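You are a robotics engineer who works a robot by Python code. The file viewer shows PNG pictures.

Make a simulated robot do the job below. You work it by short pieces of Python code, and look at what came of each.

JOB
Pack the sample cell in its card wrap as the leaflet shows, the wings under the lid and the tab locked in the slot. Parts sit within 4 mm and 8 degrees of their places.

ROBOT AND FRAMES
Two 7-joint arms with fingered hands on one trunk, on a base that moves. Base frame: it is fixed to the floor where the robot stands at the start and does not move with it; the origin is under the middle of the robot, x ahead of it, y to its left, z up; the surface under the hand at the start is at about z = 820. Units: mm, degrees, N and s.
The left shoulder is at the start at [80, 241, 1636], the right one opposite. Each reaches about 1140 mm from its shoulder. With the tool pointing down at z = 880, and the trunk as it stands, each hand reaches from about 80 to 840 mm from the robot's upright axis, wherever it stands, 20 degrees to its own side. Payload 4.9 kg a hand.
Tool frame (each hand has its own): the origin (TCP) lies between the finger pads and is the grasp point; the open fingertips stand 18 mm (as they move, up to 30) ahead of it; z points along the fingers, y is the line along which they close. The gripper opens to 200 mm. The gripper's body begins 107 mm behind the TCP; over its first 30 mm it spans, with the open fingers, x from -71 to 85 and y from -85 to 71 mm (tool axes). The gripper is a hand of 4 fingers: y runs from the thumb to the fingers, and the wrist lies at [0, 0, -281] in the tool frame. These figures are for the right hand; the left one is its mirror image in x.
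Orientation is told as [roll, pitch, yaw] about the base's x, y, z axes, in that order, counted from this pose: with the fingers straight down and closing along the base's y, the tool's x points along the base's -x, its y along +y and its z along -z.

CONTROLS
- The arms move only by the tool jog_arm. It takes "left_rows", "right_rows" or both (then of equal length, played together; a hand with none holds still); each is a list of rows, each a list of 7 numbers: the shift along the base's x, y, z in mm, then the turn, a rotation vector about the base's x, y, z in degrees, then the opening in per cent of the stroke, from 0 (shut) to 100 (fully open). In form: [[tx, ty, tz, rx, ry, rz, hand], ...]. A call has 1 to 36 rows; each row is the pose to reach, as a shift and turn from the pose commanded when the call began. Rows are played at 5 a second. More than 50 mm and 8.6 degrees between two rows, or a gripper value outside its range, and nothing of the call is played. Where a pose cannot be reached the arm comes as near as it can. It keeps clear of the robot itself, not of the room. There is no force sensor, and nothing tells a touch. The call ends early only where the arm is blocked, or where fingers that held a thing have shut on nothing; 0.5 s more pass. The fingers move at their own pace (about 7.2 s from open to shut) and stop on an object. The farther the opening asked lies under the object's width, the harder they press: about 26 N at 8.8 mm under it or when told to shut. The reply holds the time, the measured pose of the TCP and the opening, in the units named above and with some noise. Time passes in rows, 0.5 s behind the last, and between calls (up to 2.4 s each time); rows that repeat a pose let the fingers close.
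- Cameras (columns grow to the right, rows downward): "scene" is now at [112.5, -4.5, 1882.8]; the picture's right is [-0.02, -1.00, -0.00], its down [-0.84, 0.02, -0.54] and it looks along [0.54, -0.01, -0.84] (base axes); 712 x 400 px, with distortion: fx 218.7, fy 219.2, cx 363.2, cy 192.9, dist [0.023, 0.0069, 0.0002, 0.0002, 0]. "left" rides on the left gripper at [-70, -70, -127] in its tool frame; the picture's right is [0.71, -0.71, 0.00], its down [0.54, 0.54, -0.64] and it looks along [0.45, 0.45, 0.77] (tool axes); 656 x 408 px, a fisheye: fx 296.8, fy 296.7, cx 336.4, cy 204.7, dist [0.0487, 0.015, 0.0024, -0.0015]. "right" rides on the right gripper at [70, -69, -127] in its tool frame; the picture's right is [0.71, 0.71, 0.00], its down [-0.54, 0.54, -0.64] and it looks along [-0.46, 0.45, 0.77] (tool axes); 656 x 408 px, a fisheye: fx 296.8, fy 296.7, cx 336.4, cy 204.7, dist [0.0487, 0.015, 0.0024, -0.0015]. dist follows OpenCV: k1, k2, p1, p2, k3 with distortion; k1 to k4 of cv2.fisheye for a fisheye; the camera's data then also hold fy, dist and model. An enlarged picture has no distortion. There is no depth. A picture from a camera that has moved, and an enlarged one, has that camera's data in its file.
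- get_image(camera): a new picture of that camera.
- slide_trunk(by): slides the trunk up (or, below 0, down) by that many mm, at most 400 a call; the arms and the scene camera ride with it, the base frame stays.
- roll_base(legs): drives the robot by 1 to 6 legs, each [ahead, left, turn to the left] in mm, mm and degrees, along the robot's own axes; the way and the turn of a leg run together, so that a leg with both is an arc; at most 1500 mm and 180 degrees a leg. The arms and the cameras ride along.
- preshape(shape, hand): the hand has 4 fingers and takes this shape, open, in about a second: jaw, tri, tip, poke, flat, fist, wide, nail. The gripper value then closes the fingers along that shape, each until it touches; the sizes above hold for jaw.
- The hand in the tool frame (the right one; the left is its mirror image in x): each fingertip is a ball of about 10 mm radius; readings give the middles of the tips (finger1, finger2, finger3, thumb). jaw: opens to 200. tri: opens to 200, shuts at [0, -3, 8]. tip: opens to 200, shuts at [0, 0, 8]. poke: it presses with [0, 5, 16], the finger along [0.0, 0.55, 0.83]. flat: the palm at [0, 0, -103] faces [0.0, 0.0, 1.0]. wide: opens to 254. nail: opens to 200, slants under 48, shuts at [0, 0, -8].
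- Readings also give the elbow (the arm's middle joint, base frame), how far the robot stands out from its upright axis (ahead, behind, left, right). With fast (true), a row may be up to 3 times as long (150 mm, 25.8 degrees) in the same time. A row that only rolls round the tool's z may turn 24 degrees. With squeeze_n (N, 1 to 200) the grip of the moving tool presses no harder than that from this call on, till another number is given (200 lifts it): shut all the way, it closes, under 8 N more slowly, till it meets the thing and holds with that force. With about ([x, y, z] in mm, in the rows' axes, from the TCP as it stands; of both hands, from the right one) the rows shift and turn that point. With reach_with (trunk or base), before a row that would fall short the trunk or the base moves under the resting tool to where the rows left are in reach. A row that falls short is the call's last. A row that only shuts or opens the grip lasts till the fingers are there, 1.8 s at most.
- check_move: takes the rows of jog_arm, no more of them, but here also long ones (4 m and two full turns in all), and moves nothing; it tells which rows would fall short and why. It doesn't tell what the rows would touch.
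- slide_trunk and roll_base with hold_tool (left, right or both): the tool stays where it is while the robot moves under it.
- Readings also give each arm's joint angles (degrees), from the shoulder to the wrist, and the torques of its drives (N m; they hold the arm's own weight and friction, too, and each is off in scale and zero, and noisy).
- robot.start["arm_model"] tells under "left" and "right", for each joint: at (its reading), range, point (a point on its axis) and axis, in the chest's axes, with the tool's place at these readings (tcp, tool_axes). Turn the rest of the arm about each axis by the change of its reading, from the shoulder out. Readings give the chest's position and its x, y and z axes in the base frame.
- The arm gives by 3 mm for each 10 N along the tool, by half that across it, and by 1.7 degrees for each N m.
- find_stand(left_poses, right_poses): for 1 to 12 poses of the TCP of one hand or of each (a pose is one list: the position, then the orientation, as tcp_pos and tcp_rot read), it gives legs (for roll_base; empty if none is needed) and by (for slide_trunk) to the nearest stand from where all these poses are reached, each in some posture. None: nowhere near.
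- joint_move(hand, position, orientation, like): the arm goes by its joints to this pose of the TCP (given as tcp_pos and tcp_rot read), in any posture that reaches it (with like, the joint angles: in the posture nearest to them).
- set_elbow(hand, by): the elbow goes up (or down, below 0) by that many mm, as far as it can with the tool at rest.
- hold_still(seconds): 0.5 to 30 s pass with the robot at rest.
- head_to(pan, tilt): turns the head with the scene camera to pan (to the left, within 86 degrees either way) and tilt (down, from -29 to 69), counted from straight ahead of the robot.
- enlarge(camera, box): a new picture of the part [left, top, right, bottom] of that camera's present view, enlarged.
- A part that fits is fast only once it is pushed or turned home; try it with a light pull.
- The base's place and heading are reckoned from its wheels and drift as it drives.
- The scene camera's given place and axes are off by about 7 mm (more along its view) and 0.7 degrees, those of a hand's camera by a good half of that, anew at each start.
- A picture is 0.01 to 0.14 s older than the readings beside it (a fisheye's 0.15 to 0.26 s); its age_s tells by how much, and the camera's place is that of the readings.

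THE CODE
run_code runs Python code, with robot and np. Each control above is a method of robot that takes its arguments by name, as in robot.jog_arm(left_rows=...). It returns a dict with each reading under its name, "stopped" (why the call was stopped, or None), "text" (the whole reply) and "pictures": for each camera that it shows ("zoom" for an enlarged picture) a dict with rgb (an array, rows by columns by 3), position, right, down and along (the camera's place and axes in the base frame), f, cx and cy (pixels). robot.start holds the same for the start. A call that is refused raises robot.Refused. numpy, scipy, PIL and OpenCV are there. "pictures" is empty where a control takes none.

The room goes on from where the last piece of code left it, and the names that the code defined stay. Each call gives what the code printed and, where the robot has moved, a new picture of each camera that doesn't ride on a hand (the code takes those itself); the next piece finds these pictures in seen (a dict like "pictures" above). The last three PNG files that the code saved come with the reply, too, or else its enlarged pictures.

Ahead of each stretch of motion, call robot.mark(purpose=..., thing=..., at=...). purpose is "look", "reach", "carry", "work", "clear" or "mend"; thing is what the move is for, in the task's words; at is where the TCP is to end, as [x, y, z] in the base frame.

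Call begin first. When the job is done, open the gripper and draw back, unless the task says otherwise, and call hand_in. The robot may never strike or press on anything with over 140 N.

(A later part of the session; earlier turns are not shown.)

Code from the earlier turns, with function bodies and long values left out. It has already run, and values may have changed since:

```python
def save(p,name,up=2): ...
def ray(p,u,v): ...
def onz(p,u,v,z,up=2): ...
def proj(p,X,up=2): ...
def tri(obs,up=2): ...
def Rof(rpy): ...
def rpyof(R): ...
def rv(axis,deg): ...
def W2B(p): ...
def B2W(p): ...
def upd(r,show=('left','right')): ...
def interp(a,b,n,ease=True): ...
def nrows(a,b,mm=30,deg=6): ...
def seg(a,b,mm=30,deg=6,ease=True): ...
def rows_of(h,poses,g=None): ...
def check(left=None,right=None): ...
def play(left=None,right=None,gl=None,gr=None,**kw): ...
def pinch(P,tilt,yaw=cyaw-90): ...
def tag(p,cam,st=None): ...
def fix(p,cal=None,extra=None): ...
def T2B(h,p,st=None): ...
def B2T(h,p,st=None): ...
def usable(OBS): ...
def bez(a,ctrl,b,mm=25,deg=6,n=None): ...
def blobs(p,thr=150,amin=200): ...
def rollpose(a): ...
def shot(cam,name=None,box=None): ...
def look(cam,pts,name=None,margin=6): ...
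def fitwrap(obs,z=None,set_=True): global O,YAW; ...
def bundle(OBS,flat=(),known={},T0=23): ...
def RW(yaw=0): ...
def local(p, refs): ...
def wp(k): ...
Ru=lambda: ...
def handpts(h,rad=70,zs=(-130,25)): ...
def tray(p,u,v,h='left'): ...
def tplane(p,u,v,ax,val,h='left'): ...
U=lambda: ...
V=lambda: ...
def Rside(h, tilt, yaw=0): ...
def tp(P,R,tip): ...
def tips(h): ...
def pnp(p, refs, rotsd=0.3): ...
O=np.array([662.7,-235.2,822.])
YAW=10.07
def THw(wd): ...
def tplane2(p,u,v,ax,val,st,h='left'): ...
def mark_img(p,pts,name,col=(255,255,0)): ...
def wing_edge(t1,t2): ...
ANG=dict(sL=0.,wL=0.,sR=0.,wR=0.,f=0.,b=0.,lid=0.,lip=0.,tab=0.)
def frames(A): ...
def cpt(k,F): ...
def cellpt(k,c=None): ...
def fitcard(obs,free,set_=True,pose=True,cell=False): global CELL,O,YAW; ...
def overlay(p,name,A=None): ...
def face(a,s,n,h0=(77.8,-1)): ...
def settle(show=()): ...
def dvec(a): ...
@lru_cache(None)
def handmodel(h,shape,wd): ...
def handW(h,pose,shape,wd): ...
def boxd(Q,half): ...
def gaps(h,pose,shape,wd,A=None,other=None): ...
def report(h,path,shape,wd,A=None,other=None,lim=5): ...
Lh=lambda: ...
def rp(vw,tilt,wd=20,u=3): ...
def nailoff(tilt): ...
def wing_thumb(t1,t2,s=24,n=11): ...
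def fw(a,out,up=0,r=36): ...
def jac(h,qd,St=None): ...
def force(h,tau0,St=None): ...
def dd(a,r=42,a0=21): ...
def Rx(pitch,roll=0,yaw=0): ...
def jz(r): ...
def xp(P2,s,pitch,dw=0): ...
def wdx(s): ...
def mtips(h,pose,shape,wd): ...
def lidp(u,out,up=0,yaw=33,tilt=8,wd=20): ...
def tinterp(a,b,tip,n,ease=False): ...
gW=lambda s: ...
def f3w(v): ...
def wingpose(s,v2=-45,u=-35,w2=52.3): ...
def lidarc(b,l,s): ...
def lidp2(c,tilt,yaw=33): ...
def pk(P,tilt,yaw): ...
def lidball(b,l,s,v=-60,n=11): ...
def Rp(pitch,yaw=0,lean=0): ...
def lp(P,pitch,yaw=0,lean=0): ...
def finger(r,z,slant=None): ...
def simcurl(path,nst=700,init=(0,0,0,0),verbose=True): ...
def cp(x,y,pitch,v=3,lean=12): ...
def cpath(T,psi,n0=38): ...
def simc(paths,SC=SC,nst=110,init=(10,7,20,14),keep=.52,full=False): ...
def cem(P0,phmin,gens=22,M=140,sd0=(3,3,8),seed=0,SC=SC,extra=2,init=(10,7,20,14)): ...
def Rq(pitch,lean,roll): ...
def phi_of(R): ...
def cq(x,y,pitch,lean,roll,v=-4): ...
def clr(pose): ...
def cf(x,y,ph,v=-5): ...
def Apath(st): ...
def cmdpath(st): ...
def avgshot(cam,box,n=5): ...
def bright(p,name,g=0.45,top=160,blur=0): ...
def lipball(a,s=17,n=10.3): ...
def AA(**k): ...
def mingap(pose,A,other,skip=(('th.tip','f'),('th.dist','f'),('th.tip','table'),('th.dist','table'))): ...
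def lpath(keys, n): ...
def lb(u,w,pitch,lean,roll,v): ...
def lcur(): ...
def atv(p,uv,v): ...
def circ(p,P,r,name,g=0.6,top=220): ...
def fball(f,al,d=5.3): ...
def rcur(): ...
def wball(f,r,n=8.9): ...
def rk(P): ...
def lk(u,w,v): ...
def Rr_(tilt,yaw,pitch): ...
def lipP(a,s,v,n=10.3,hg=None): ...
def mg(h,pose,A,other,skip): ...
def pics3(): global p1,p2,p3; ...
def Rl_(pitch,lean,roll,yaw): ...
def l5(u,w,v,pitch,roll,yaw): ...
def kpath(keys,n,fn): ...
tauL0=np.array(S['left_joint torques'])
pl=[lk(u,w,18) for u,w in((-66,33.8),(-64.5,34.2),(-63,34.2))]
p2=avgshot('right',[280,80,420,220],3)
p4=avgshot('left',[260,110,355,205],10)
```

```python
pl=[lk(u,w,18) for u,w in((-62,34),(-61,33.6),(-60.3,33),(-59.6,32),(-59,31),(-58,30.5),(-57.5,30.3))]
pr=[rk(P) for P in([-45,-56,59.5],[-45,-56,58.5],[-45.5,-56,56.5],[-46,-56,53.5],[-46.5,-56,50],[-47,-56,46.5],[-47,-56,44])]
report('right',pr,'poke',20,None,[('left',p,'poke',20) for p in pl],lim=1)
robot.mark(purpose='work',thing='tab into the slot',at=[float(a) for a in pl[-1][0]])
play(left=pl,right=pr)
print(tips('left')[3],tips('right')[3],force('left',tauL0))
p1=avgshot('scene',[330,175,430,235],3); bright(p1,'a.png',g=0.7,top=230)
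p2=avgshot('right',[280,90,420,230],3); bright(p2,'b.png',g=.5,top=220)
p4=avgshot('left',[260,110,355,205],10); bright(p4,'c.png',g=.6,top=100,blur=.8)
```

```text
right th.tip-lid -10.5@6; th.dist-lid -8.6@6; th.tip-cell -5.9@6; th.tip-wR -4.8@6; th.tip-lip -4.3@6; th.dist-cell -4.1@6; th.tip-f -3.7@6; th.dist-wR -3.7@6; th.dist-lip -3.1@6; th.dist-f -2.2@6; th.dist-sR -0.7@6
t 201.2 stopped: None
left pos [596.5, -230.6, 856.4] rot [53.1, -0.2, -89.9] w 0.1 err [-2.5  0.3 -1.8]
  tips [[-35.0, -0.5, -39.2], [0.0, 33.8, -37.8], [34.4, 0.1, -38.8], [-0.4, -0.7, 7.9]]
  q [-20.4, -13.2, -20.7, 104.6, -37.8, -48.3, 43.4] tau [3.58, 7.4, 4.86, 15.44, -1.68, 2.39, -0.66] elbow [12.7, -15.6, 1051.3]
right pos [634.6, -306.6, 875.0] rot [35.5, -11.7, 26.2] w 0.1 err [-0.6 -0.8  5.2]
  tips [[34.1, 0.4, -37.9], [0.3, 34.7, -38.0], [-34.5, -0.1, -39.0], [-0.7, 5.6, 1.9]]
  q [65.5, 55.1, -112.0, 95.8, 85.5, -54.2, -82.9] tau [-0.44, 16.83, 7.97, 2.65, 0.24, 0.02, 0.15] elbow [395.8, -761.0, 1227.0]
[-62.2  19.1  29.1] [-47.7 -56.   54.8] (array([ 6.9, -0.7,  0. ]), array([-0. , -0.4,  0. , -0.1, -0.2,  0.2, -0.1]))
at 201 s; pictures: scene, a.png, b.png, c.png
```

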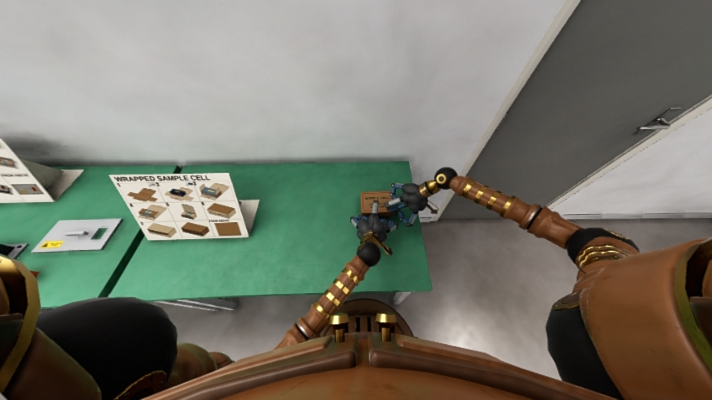

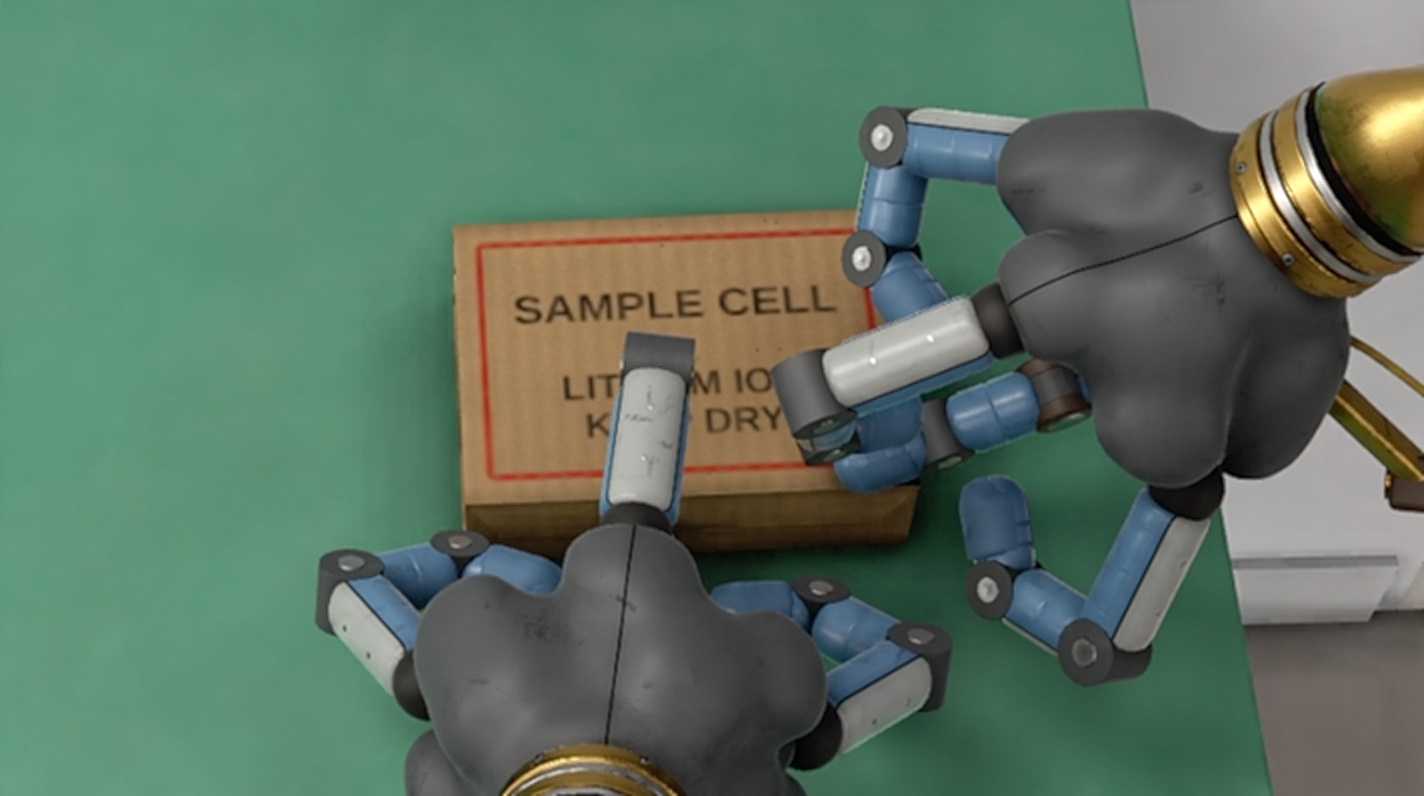

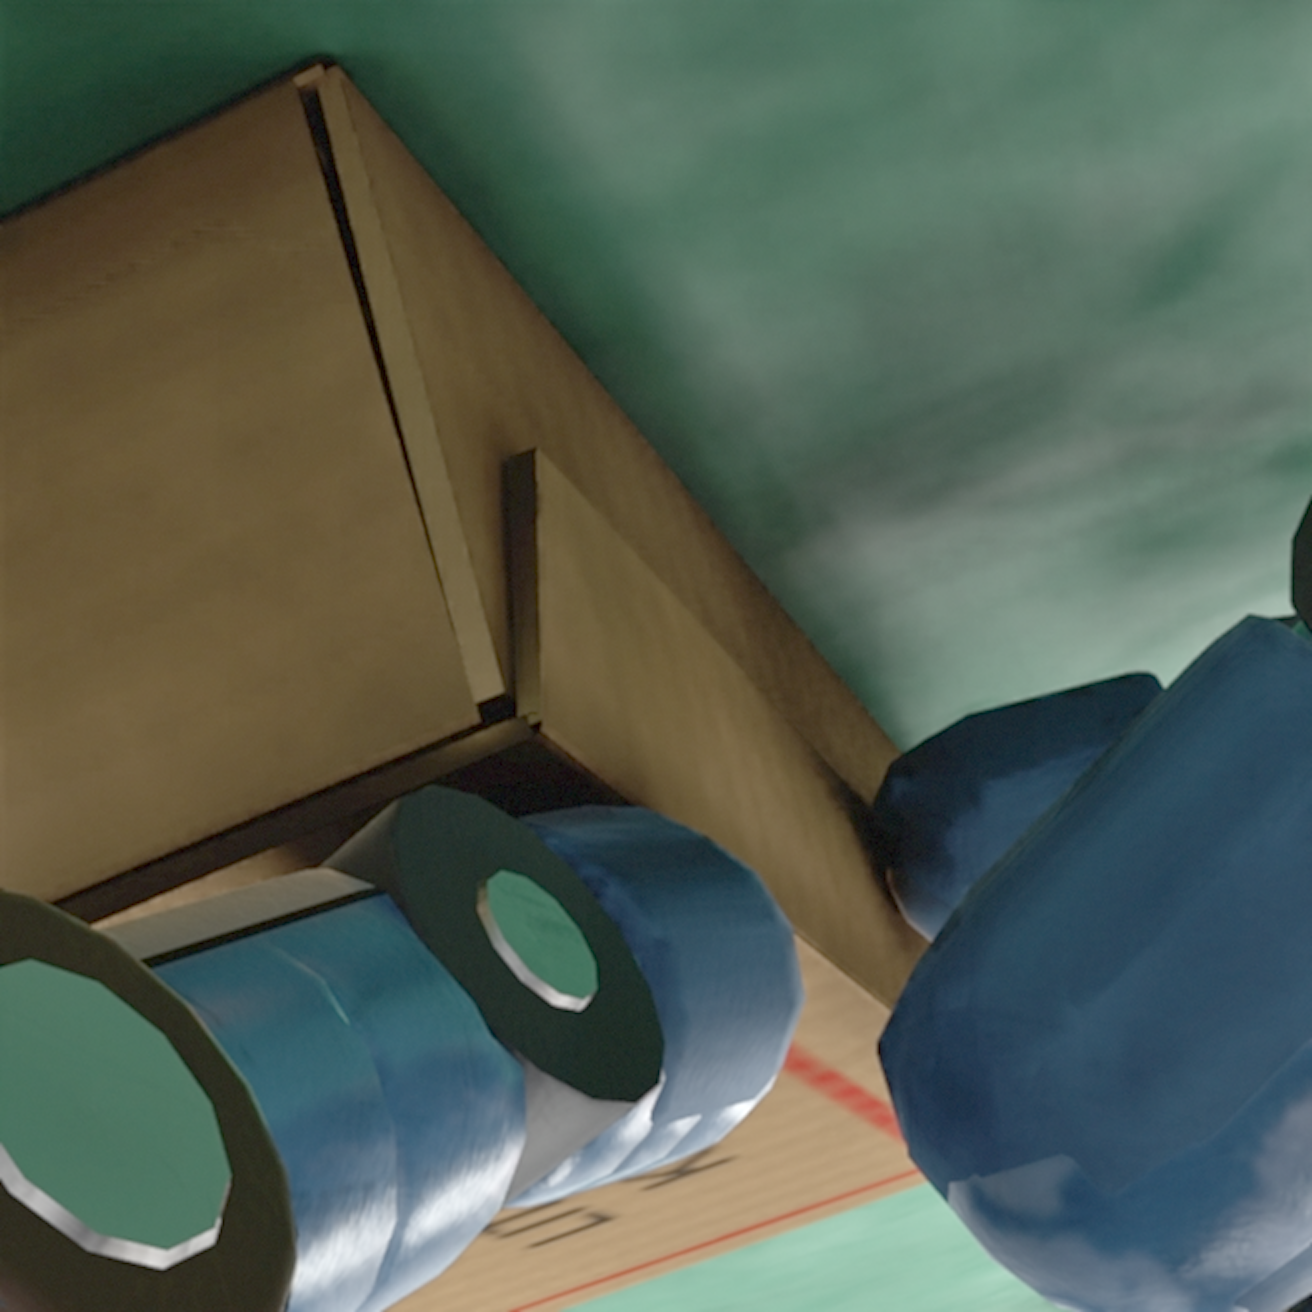

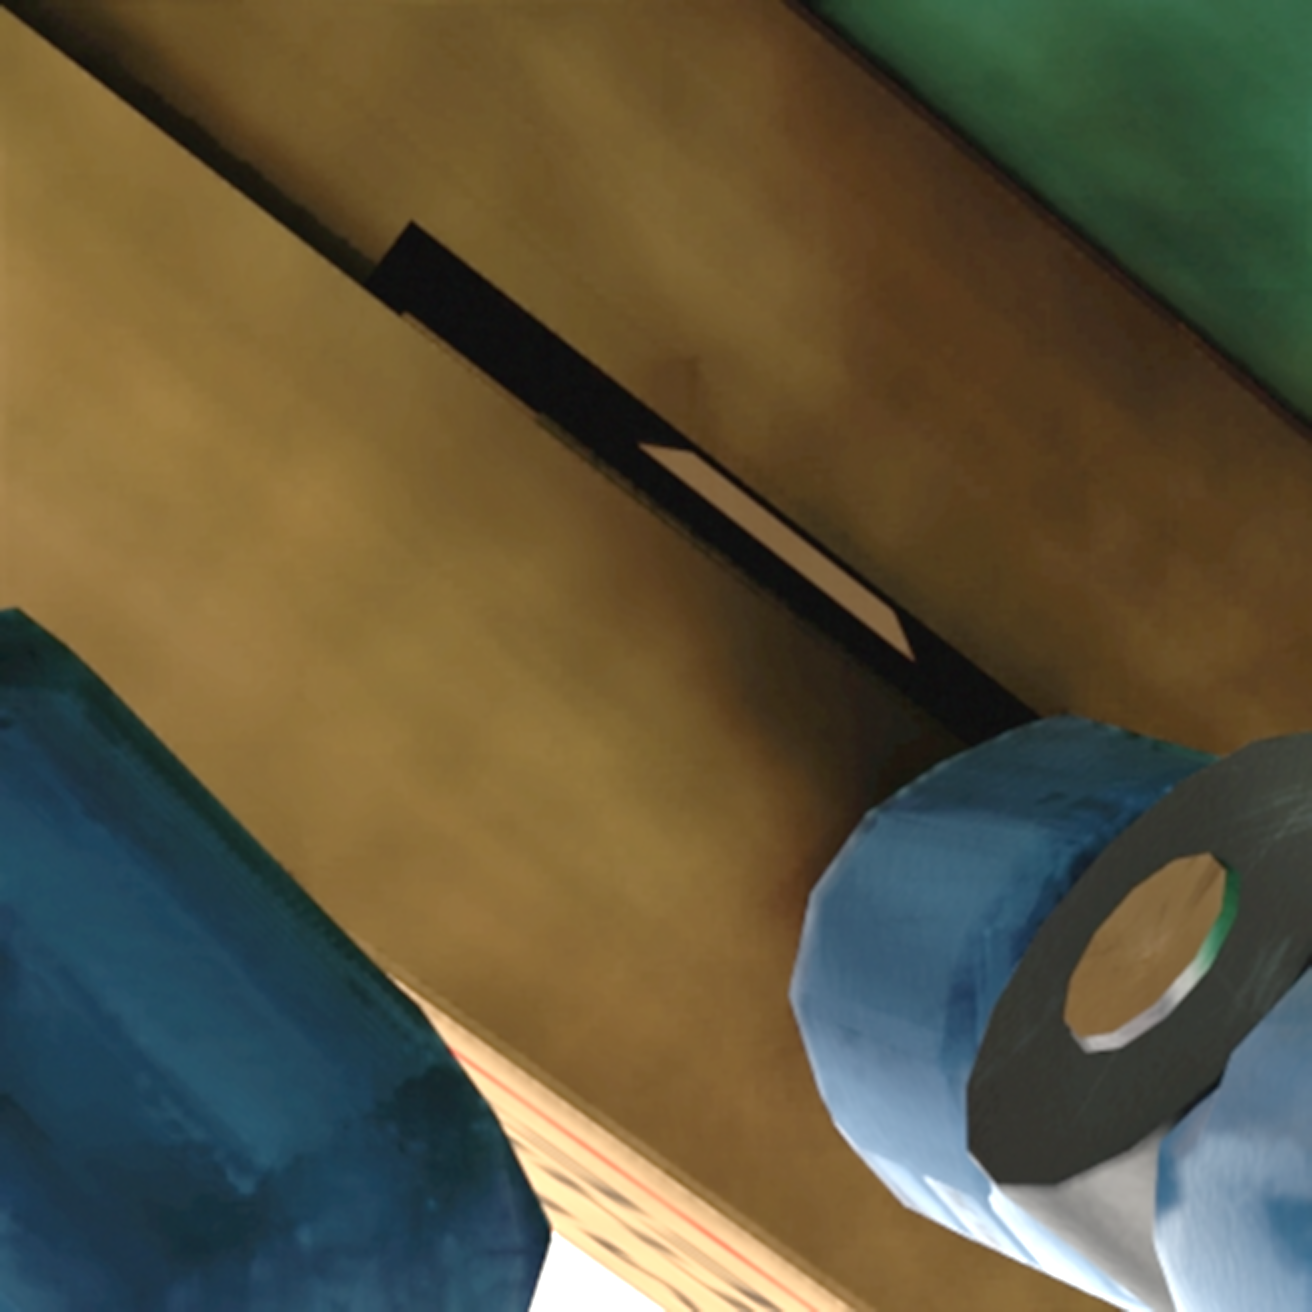

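```python
pr=[rk(P) for P in([-47,-56,50],[-47,-56,56],[-47,-56,60],[-47,-56,62])]
pl=[lk(u,w,18) for u,w in((-58.2,30.3),(-59,30.5),(-59.7,31),(-61,31.3),(-63,31.5),(-65,31.5))]
robot.mark(purpose='clear',thing='tab in the slot',at=[float(a) for a in pl[-1][0]])
play(left=pl,right=pr)
print(tips('left')[3],tips('right')[3],force('left',tauL0))
p2=avgshot('right',[280,70,420,210],3); bright(p2,'b.png',g=.5,top=220)
p4=avgshot('left',[260,110,355,205],10); bright(p4,'c.png',g=.6,top=100,blur=.8)
```

```text
t 202.9 stopped: None
left pos [591.4, -231.8, 858.9] rot [53.3, -0.4, -89.8] w 0.1 err [-0.3  0.6 -0.5]
  tips [[-35.0, -0.5, -39.2], [0.0, 33.8, -37.8], [34.4, 0.1, -38.8], [0.4, 0.8, 7.0]]
  q [-20.5, -13.9, -20.9, 105.2, -38.5, -48.2, 43.9] tau [2.64, 4.48, 2.97, 14.08, -1.01, 1.6, -0.46] elbow [9.4, -14.9, 1055.5]
right pos [635.4, -306.9, 890.1] rot [35.3, -11.6, 26.3] w 0.1 err [ 0.2 -1.1  2.3]
  tips [[34.1, 0.4, -37.9], [0.3, 34.7, -38.0], [-34.5, -0.1, -39.0], [-0.4, -5.7, 11.3]]
  q [65.6, 56.5, -112.0, 97.9, 85.6, -54.3, -81.1] tau [1.19, 18.21, 10.97, 6.01, 0.99, 0.72, 0.17] elbow [399.0, -764.1, 1236.7]
[-67.1  19.7  33.4] [-43.6 -59.6  55.9] (array([ 2.3, -0.4, -1. ]), array([ 0.4, -0. , -0.4, -0.1, -0.1,  0. ,  0.1]))
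at 203 s; pictures: scene, b.png, c.png
```

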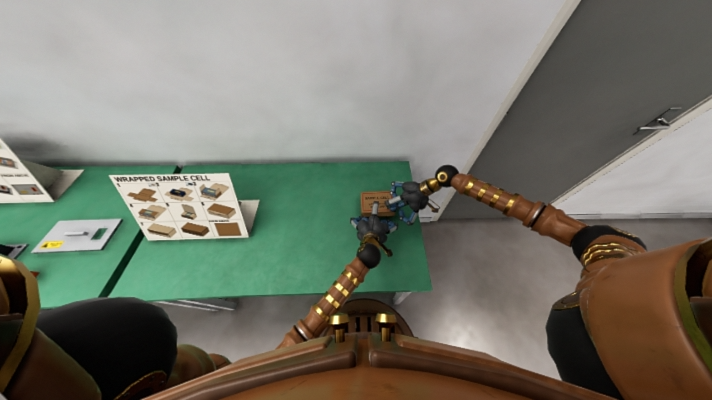

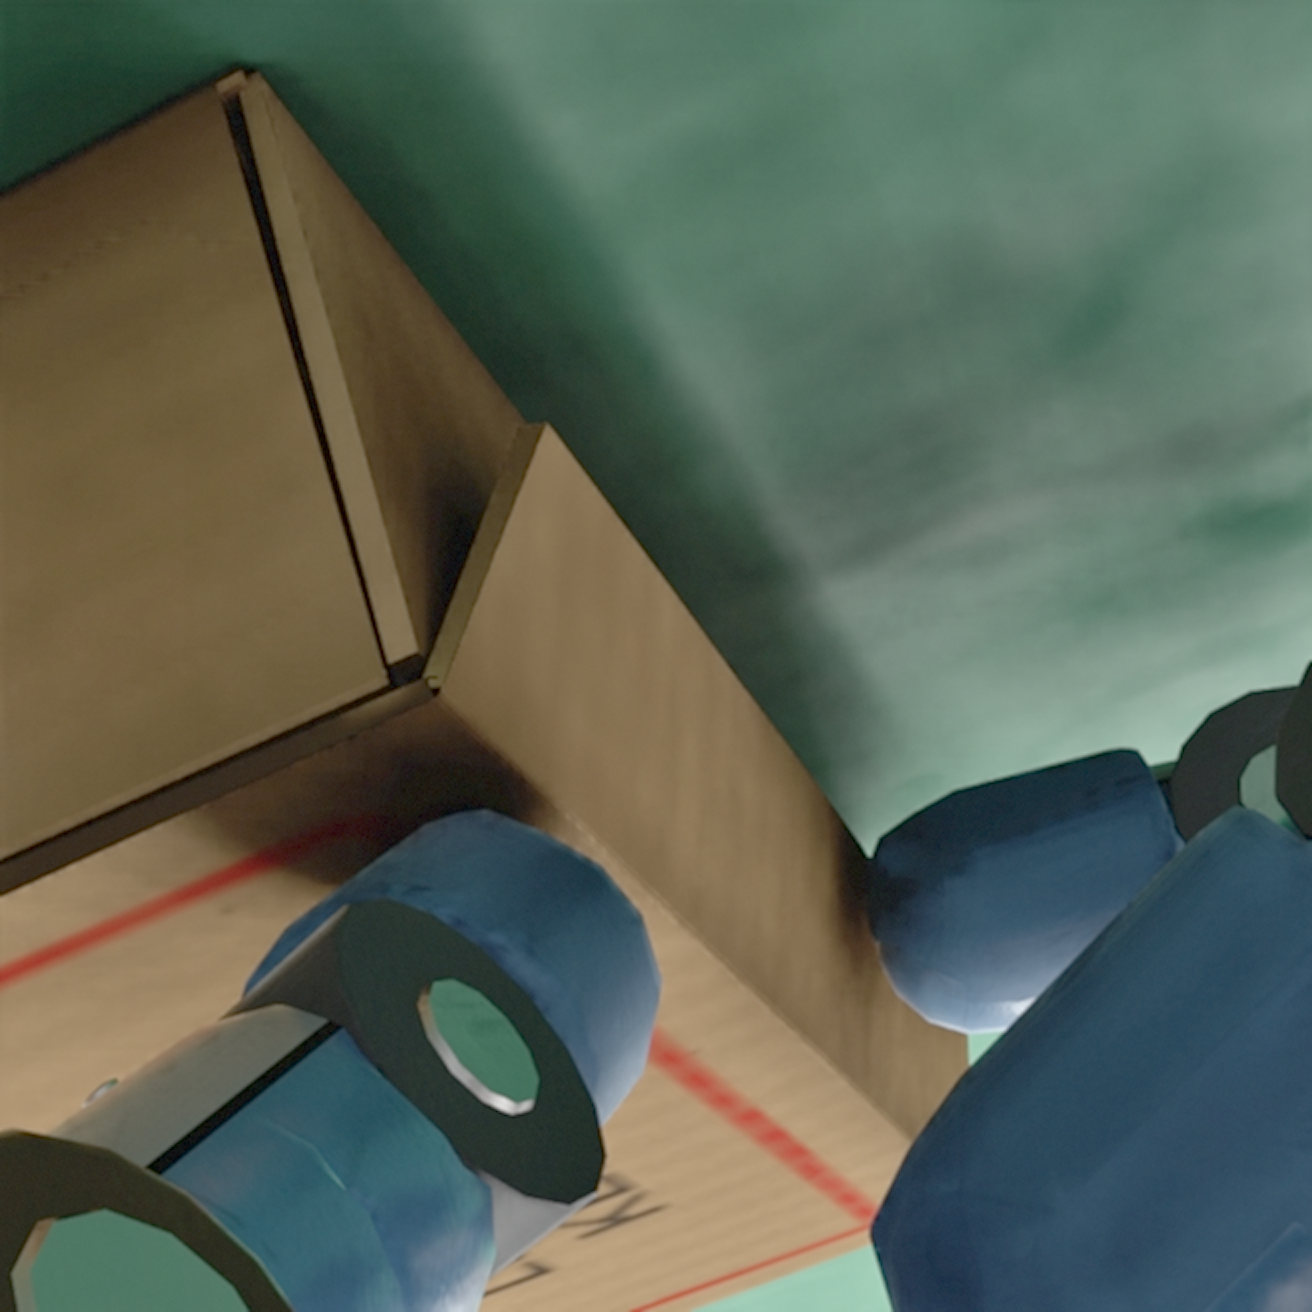

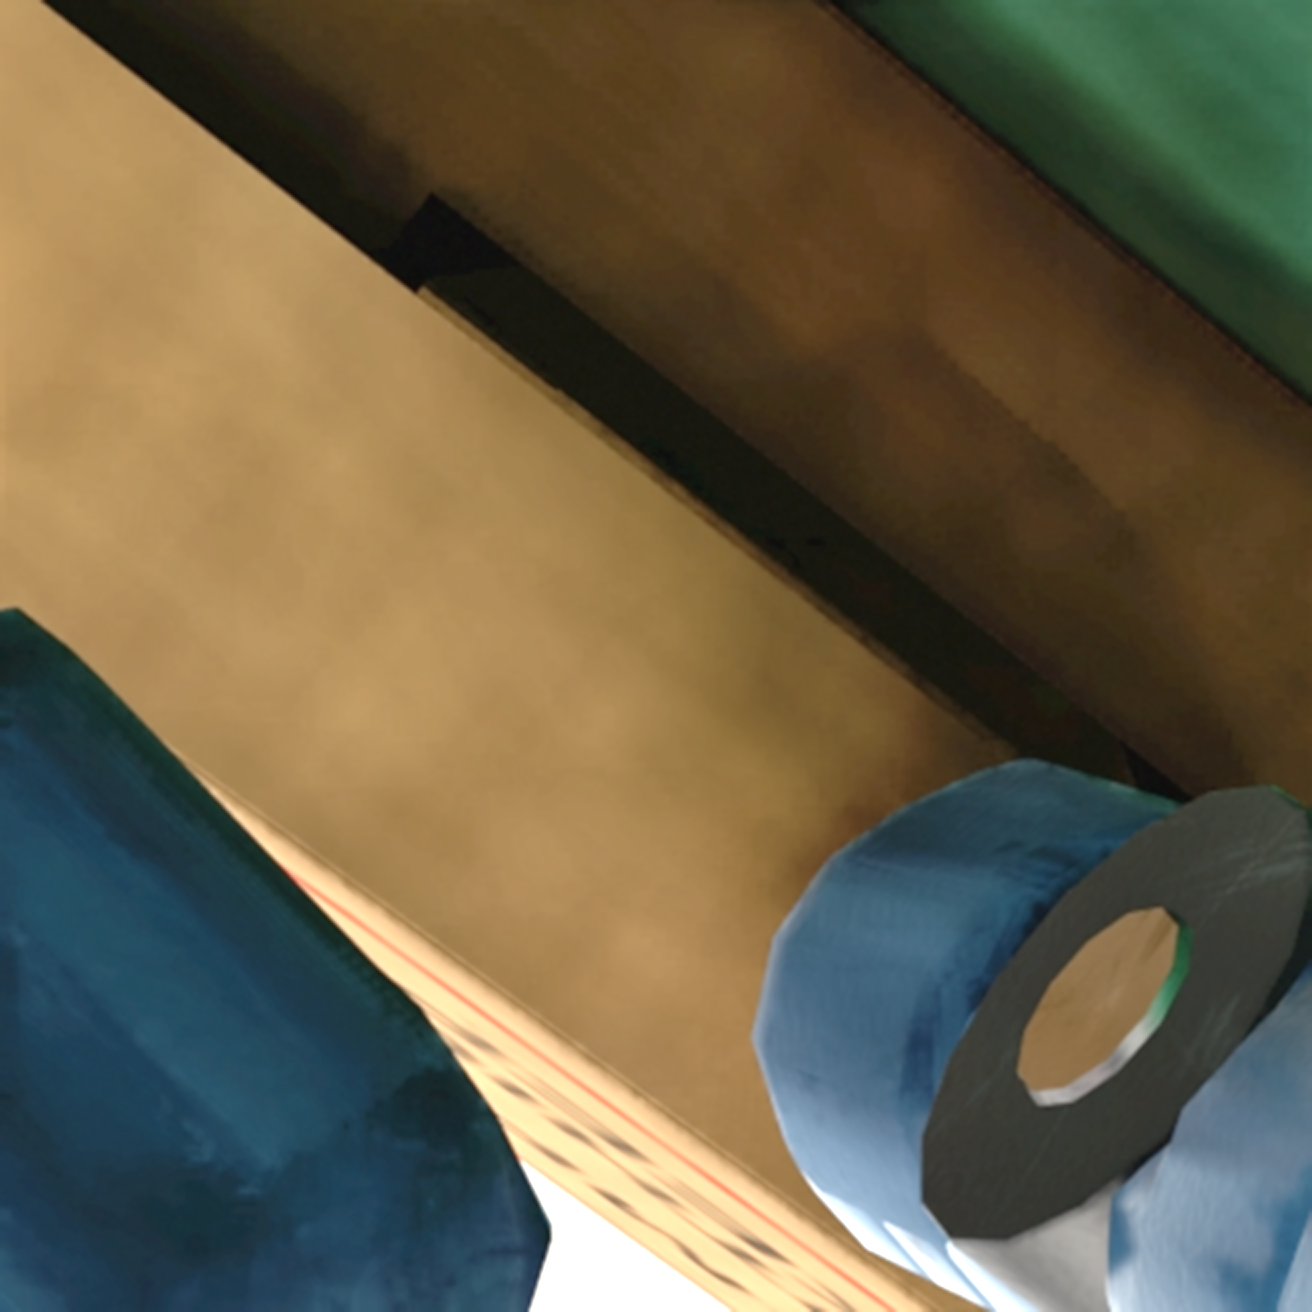

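```python
pr=[rk([-47,-56,w]) for w in(61.5,61,60.5,60,59.5,59)]
pl=[lk(*k) for k in((-69,32,18),(-75,31.5,17),(-81,27,14),(-84,20,11),(-82,14,9),(-79,12,8))]
report('left',pl,'poke',20,AA(lip=50,b=87,lid=92),('right',pr[-1],'poke',20),lim=8)
robot.mark(purpose='mend',thing='tab of the lid',at=[float(a) for a in pl[-1][0]])
play(left=pl,right=pr)
print(tips('left')[3],tips('right')[3])
p1=avgshot('scene',[330,175,430,235],3); bright(p1,'a.png',g=0.7,top=230)
p2=avgshot('right',[280,70,420,210],3); bright(p2,'b.png',g=.5,top=220)
p4=avgshot('left',[250,130,370,250],8); bright(p4,'c.png',g=.55,top=140,blur=.6)
```

```text
left th.tip-lip -6.0@0; th.tip-tab -3.5@0; th.dist-lip -1.6@0; th.dist-tab -0.5@0; th.tip-f 6.9@0; th.dist-table 7.8@5; th.tip-lid 7.9@0; th.tip-table 8.0@5; f2.mid-otherhand 20.2@5; f2.prox-otherhand 22.9@5
t 205.2 stopped: None
left pos [580.6, -244.2, 838.7] rot [53.2, -0.3, -89.7] w 0.1 err [ 0.5  1.  -1.2]
  tips [[-35.0, -0.5, -39.2], [0.0, 33.8, -37.8], [34.4, 0.1, -38.8], [-0.1, -1.7, 7.6]]
  q [-20.6, -14.1, -22.7, 102.5, -42.0, -47.2, 48.2] tau [2.12, 4.11, 1.66, 14.62, -0.87, 1.54, -0.65] elbow [6.1, -15.7, 1053.5]
right pos [634.1, -305.8, 886.1] rot [35.3, -11.7, 26.3] w 0.1 err [-1.1 -0.   1.3]
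  tips [[34.1, 0.4, -37.9], [0.3, 34.7, -38.0], [-34.5, -0.1, -39.0], [-0.2, -1.0, 8.1]]
  q [65.6, 56.3, -112.1, 97.5, 85.5, -54.2, -81.4] tau [0.63, 17.45, 10.67, 4.72, 0.86, 0.83, 0.05] elbow [398.9, -768.8, 1235.9]
[-81.4   9.6  10.8] [-46.4 -56.6  57.1]
at 205 s; pictures: scene, a.png, b.png, c.png
```

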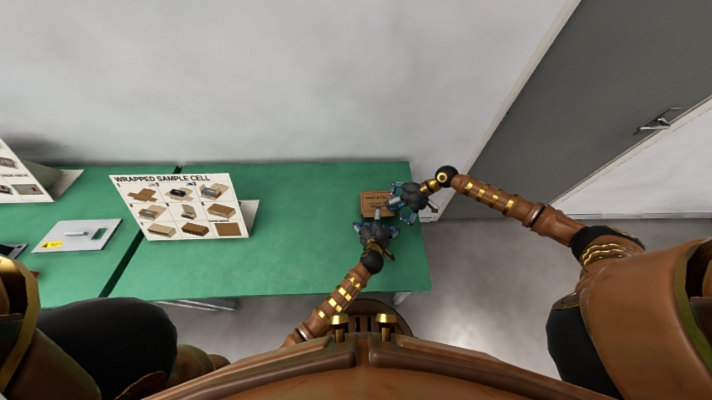

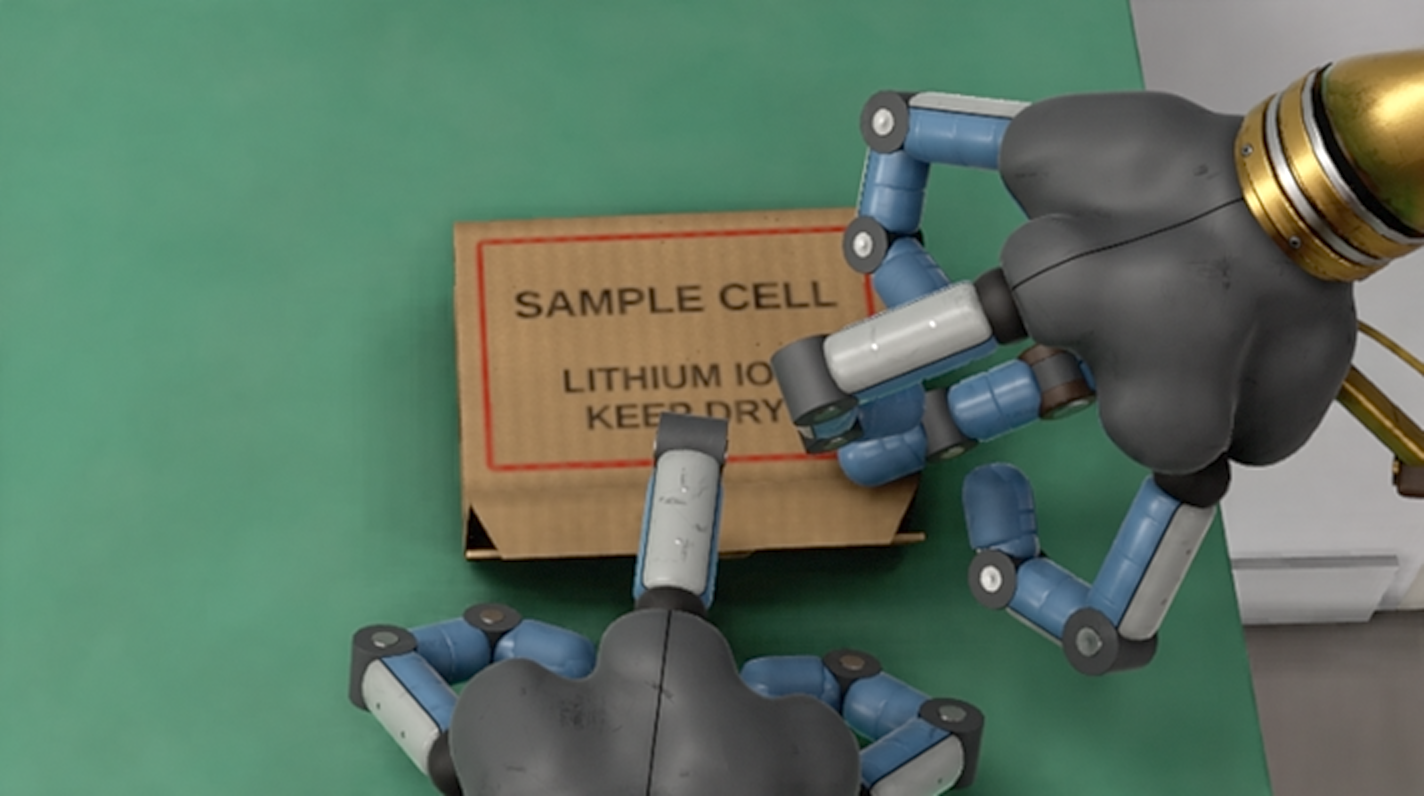

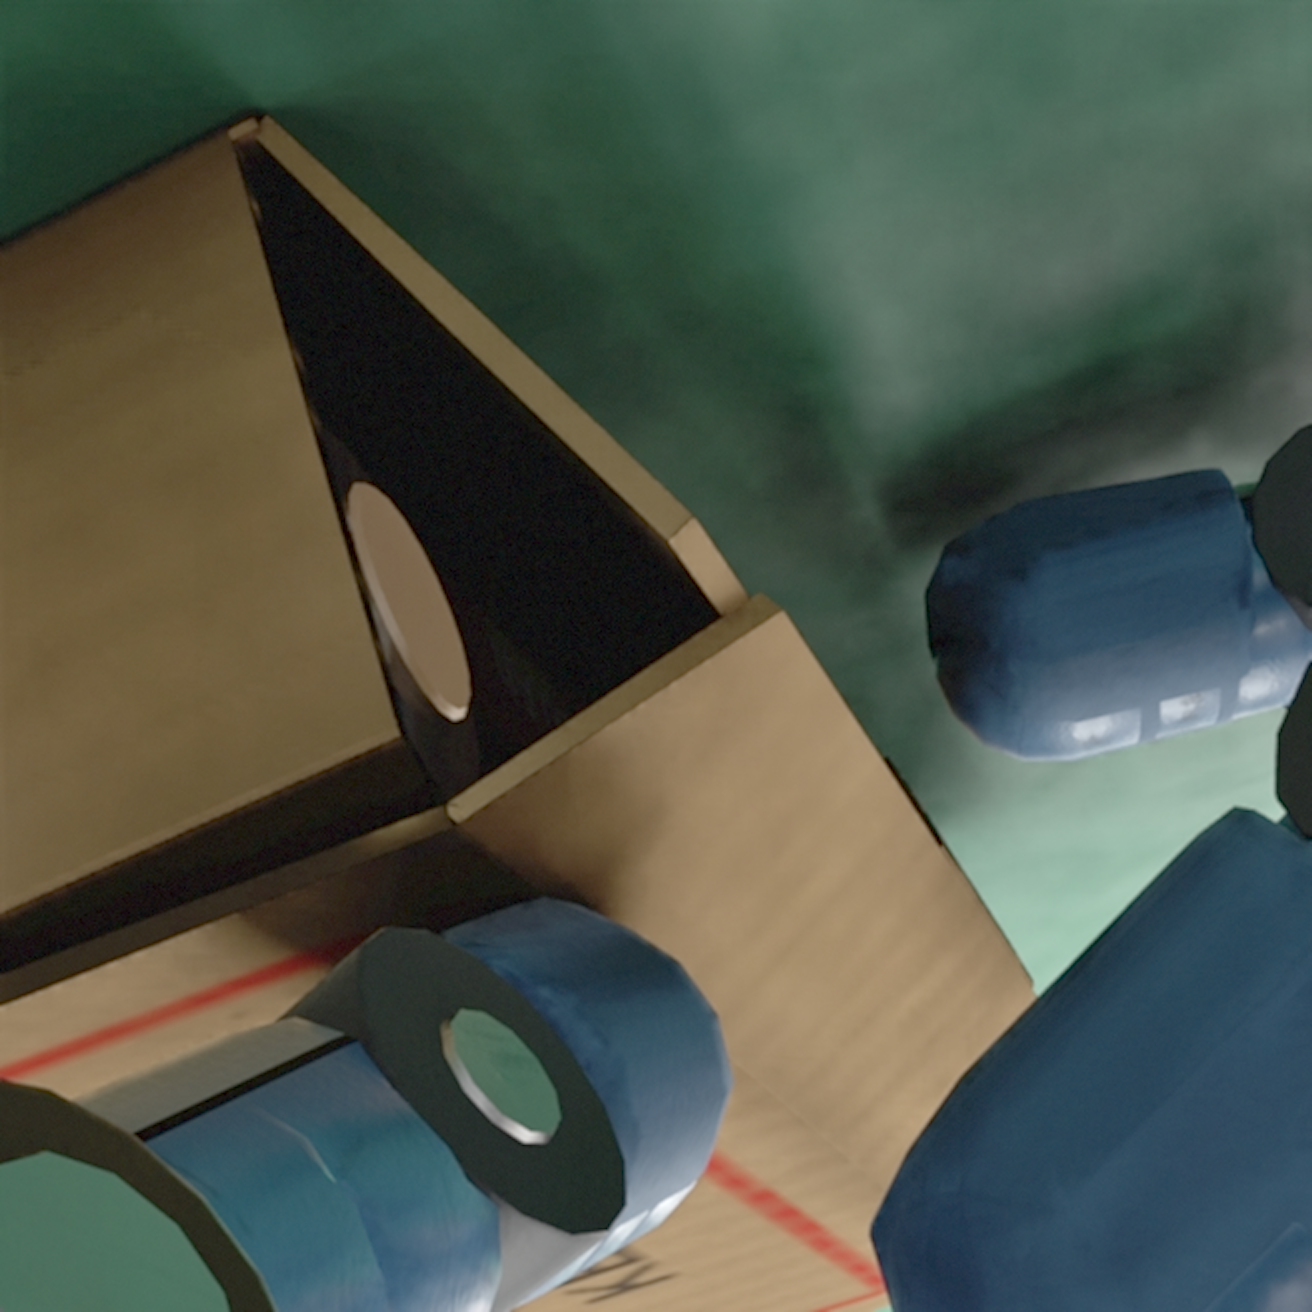

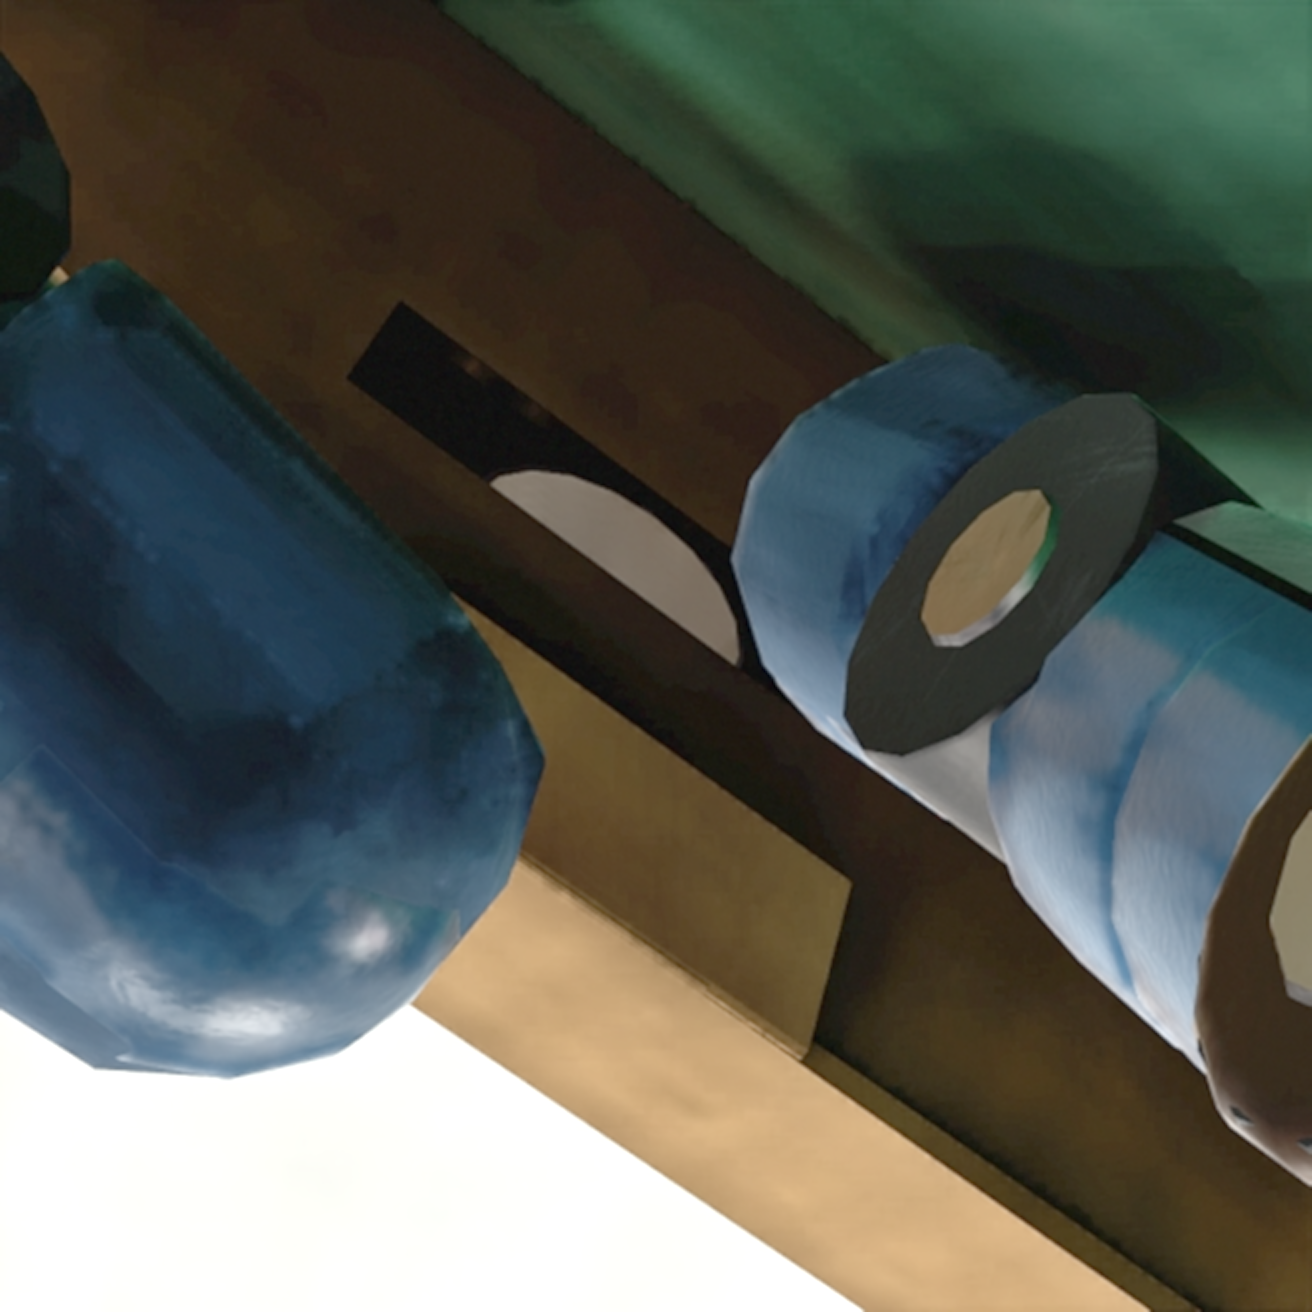

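```python
obs=[('lidL-',p1,(467,491)),('lipL-',p1,(500,557)),('lipR-',p1,(892,543)),('backL-',p1,(453,224)),('fL.',p1,(467,555)),('fR.',p1,(924,537)),('tabR-',p1,(744,555)),
('lidR.',p2,(453,811)),('lipR.',p2,(771,602)),('bFR.',p2,(251,125)),('fR.',p2,(683,529)),('sRf-',p2,(401,736)),
('slot2-',p4,(402,301)),('slot1-',p4,(347,378)),('tabL-',p4,(851,882)),('tabL0-',p4,(805,1060))]
fitcard(obs,['f','b','lid','lip','tab','sR'],set_=True)
F=frames(ANG)
for k in('fL.','lidL.','lipL.','tabL.','slot3-','slot4-'): print(k,cpt(k,F))
print(O,YAW,tips('left')[3],tips('right')[3],lcur(),rcur())
p=avgshot('scene',[135,200,250,245],5); bright(p,'a.png',g=1,top=255)
p=avgshot('scene',[172,216,216,242],8); bright(p,'b.png',g=.7,top=255)
p=avgshot('scene',[138,216,182,242],8); bright(p,'c.png',g=.7,top=255)
```

```text
pose d [ 4.9 -0.5 -1.3] cell [ 3.6  0.2 -0.3] {'f': (63.8, 0.4), 'b': (85.0, 0.4), 'lid': (93.1, 0.5), 'lip': (30.6, 1.2), 'tab': (83.3, 3.6), 'sR': (94.4, 1.0)} cam shifts {('scene', 205.2): array([ 0.1, -0.4,  0. ]), ('right', 205.2): array([0.3, 2. , 0. ]), ('left', 205.2): array([-1.3,  0.7, -1. ])} worst bFR. 3.1
fL. [-72.   77.1  37.2]
lidL. [-54.1  77.5  47.7]
lipL. [-74.1  65.6  36.8]
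tabL. [-70.6  17.2  28.3]
slot3- [-62.5  21.7  15.6]
slot4- [-65.1  21.7  21. ]
[ 672.1 -235.9  822. ] 10.931706621046267 [-86.4   8.2  10.8] [-50.  -57.2  57.1] (np.float64(-84.05889809900218), np.float64(12.000000000000046), np.float64(6.600955791753109)) [-50.6 -56.6  59. ]
at 205 s; pictures: a.png, b.png, c.png
```

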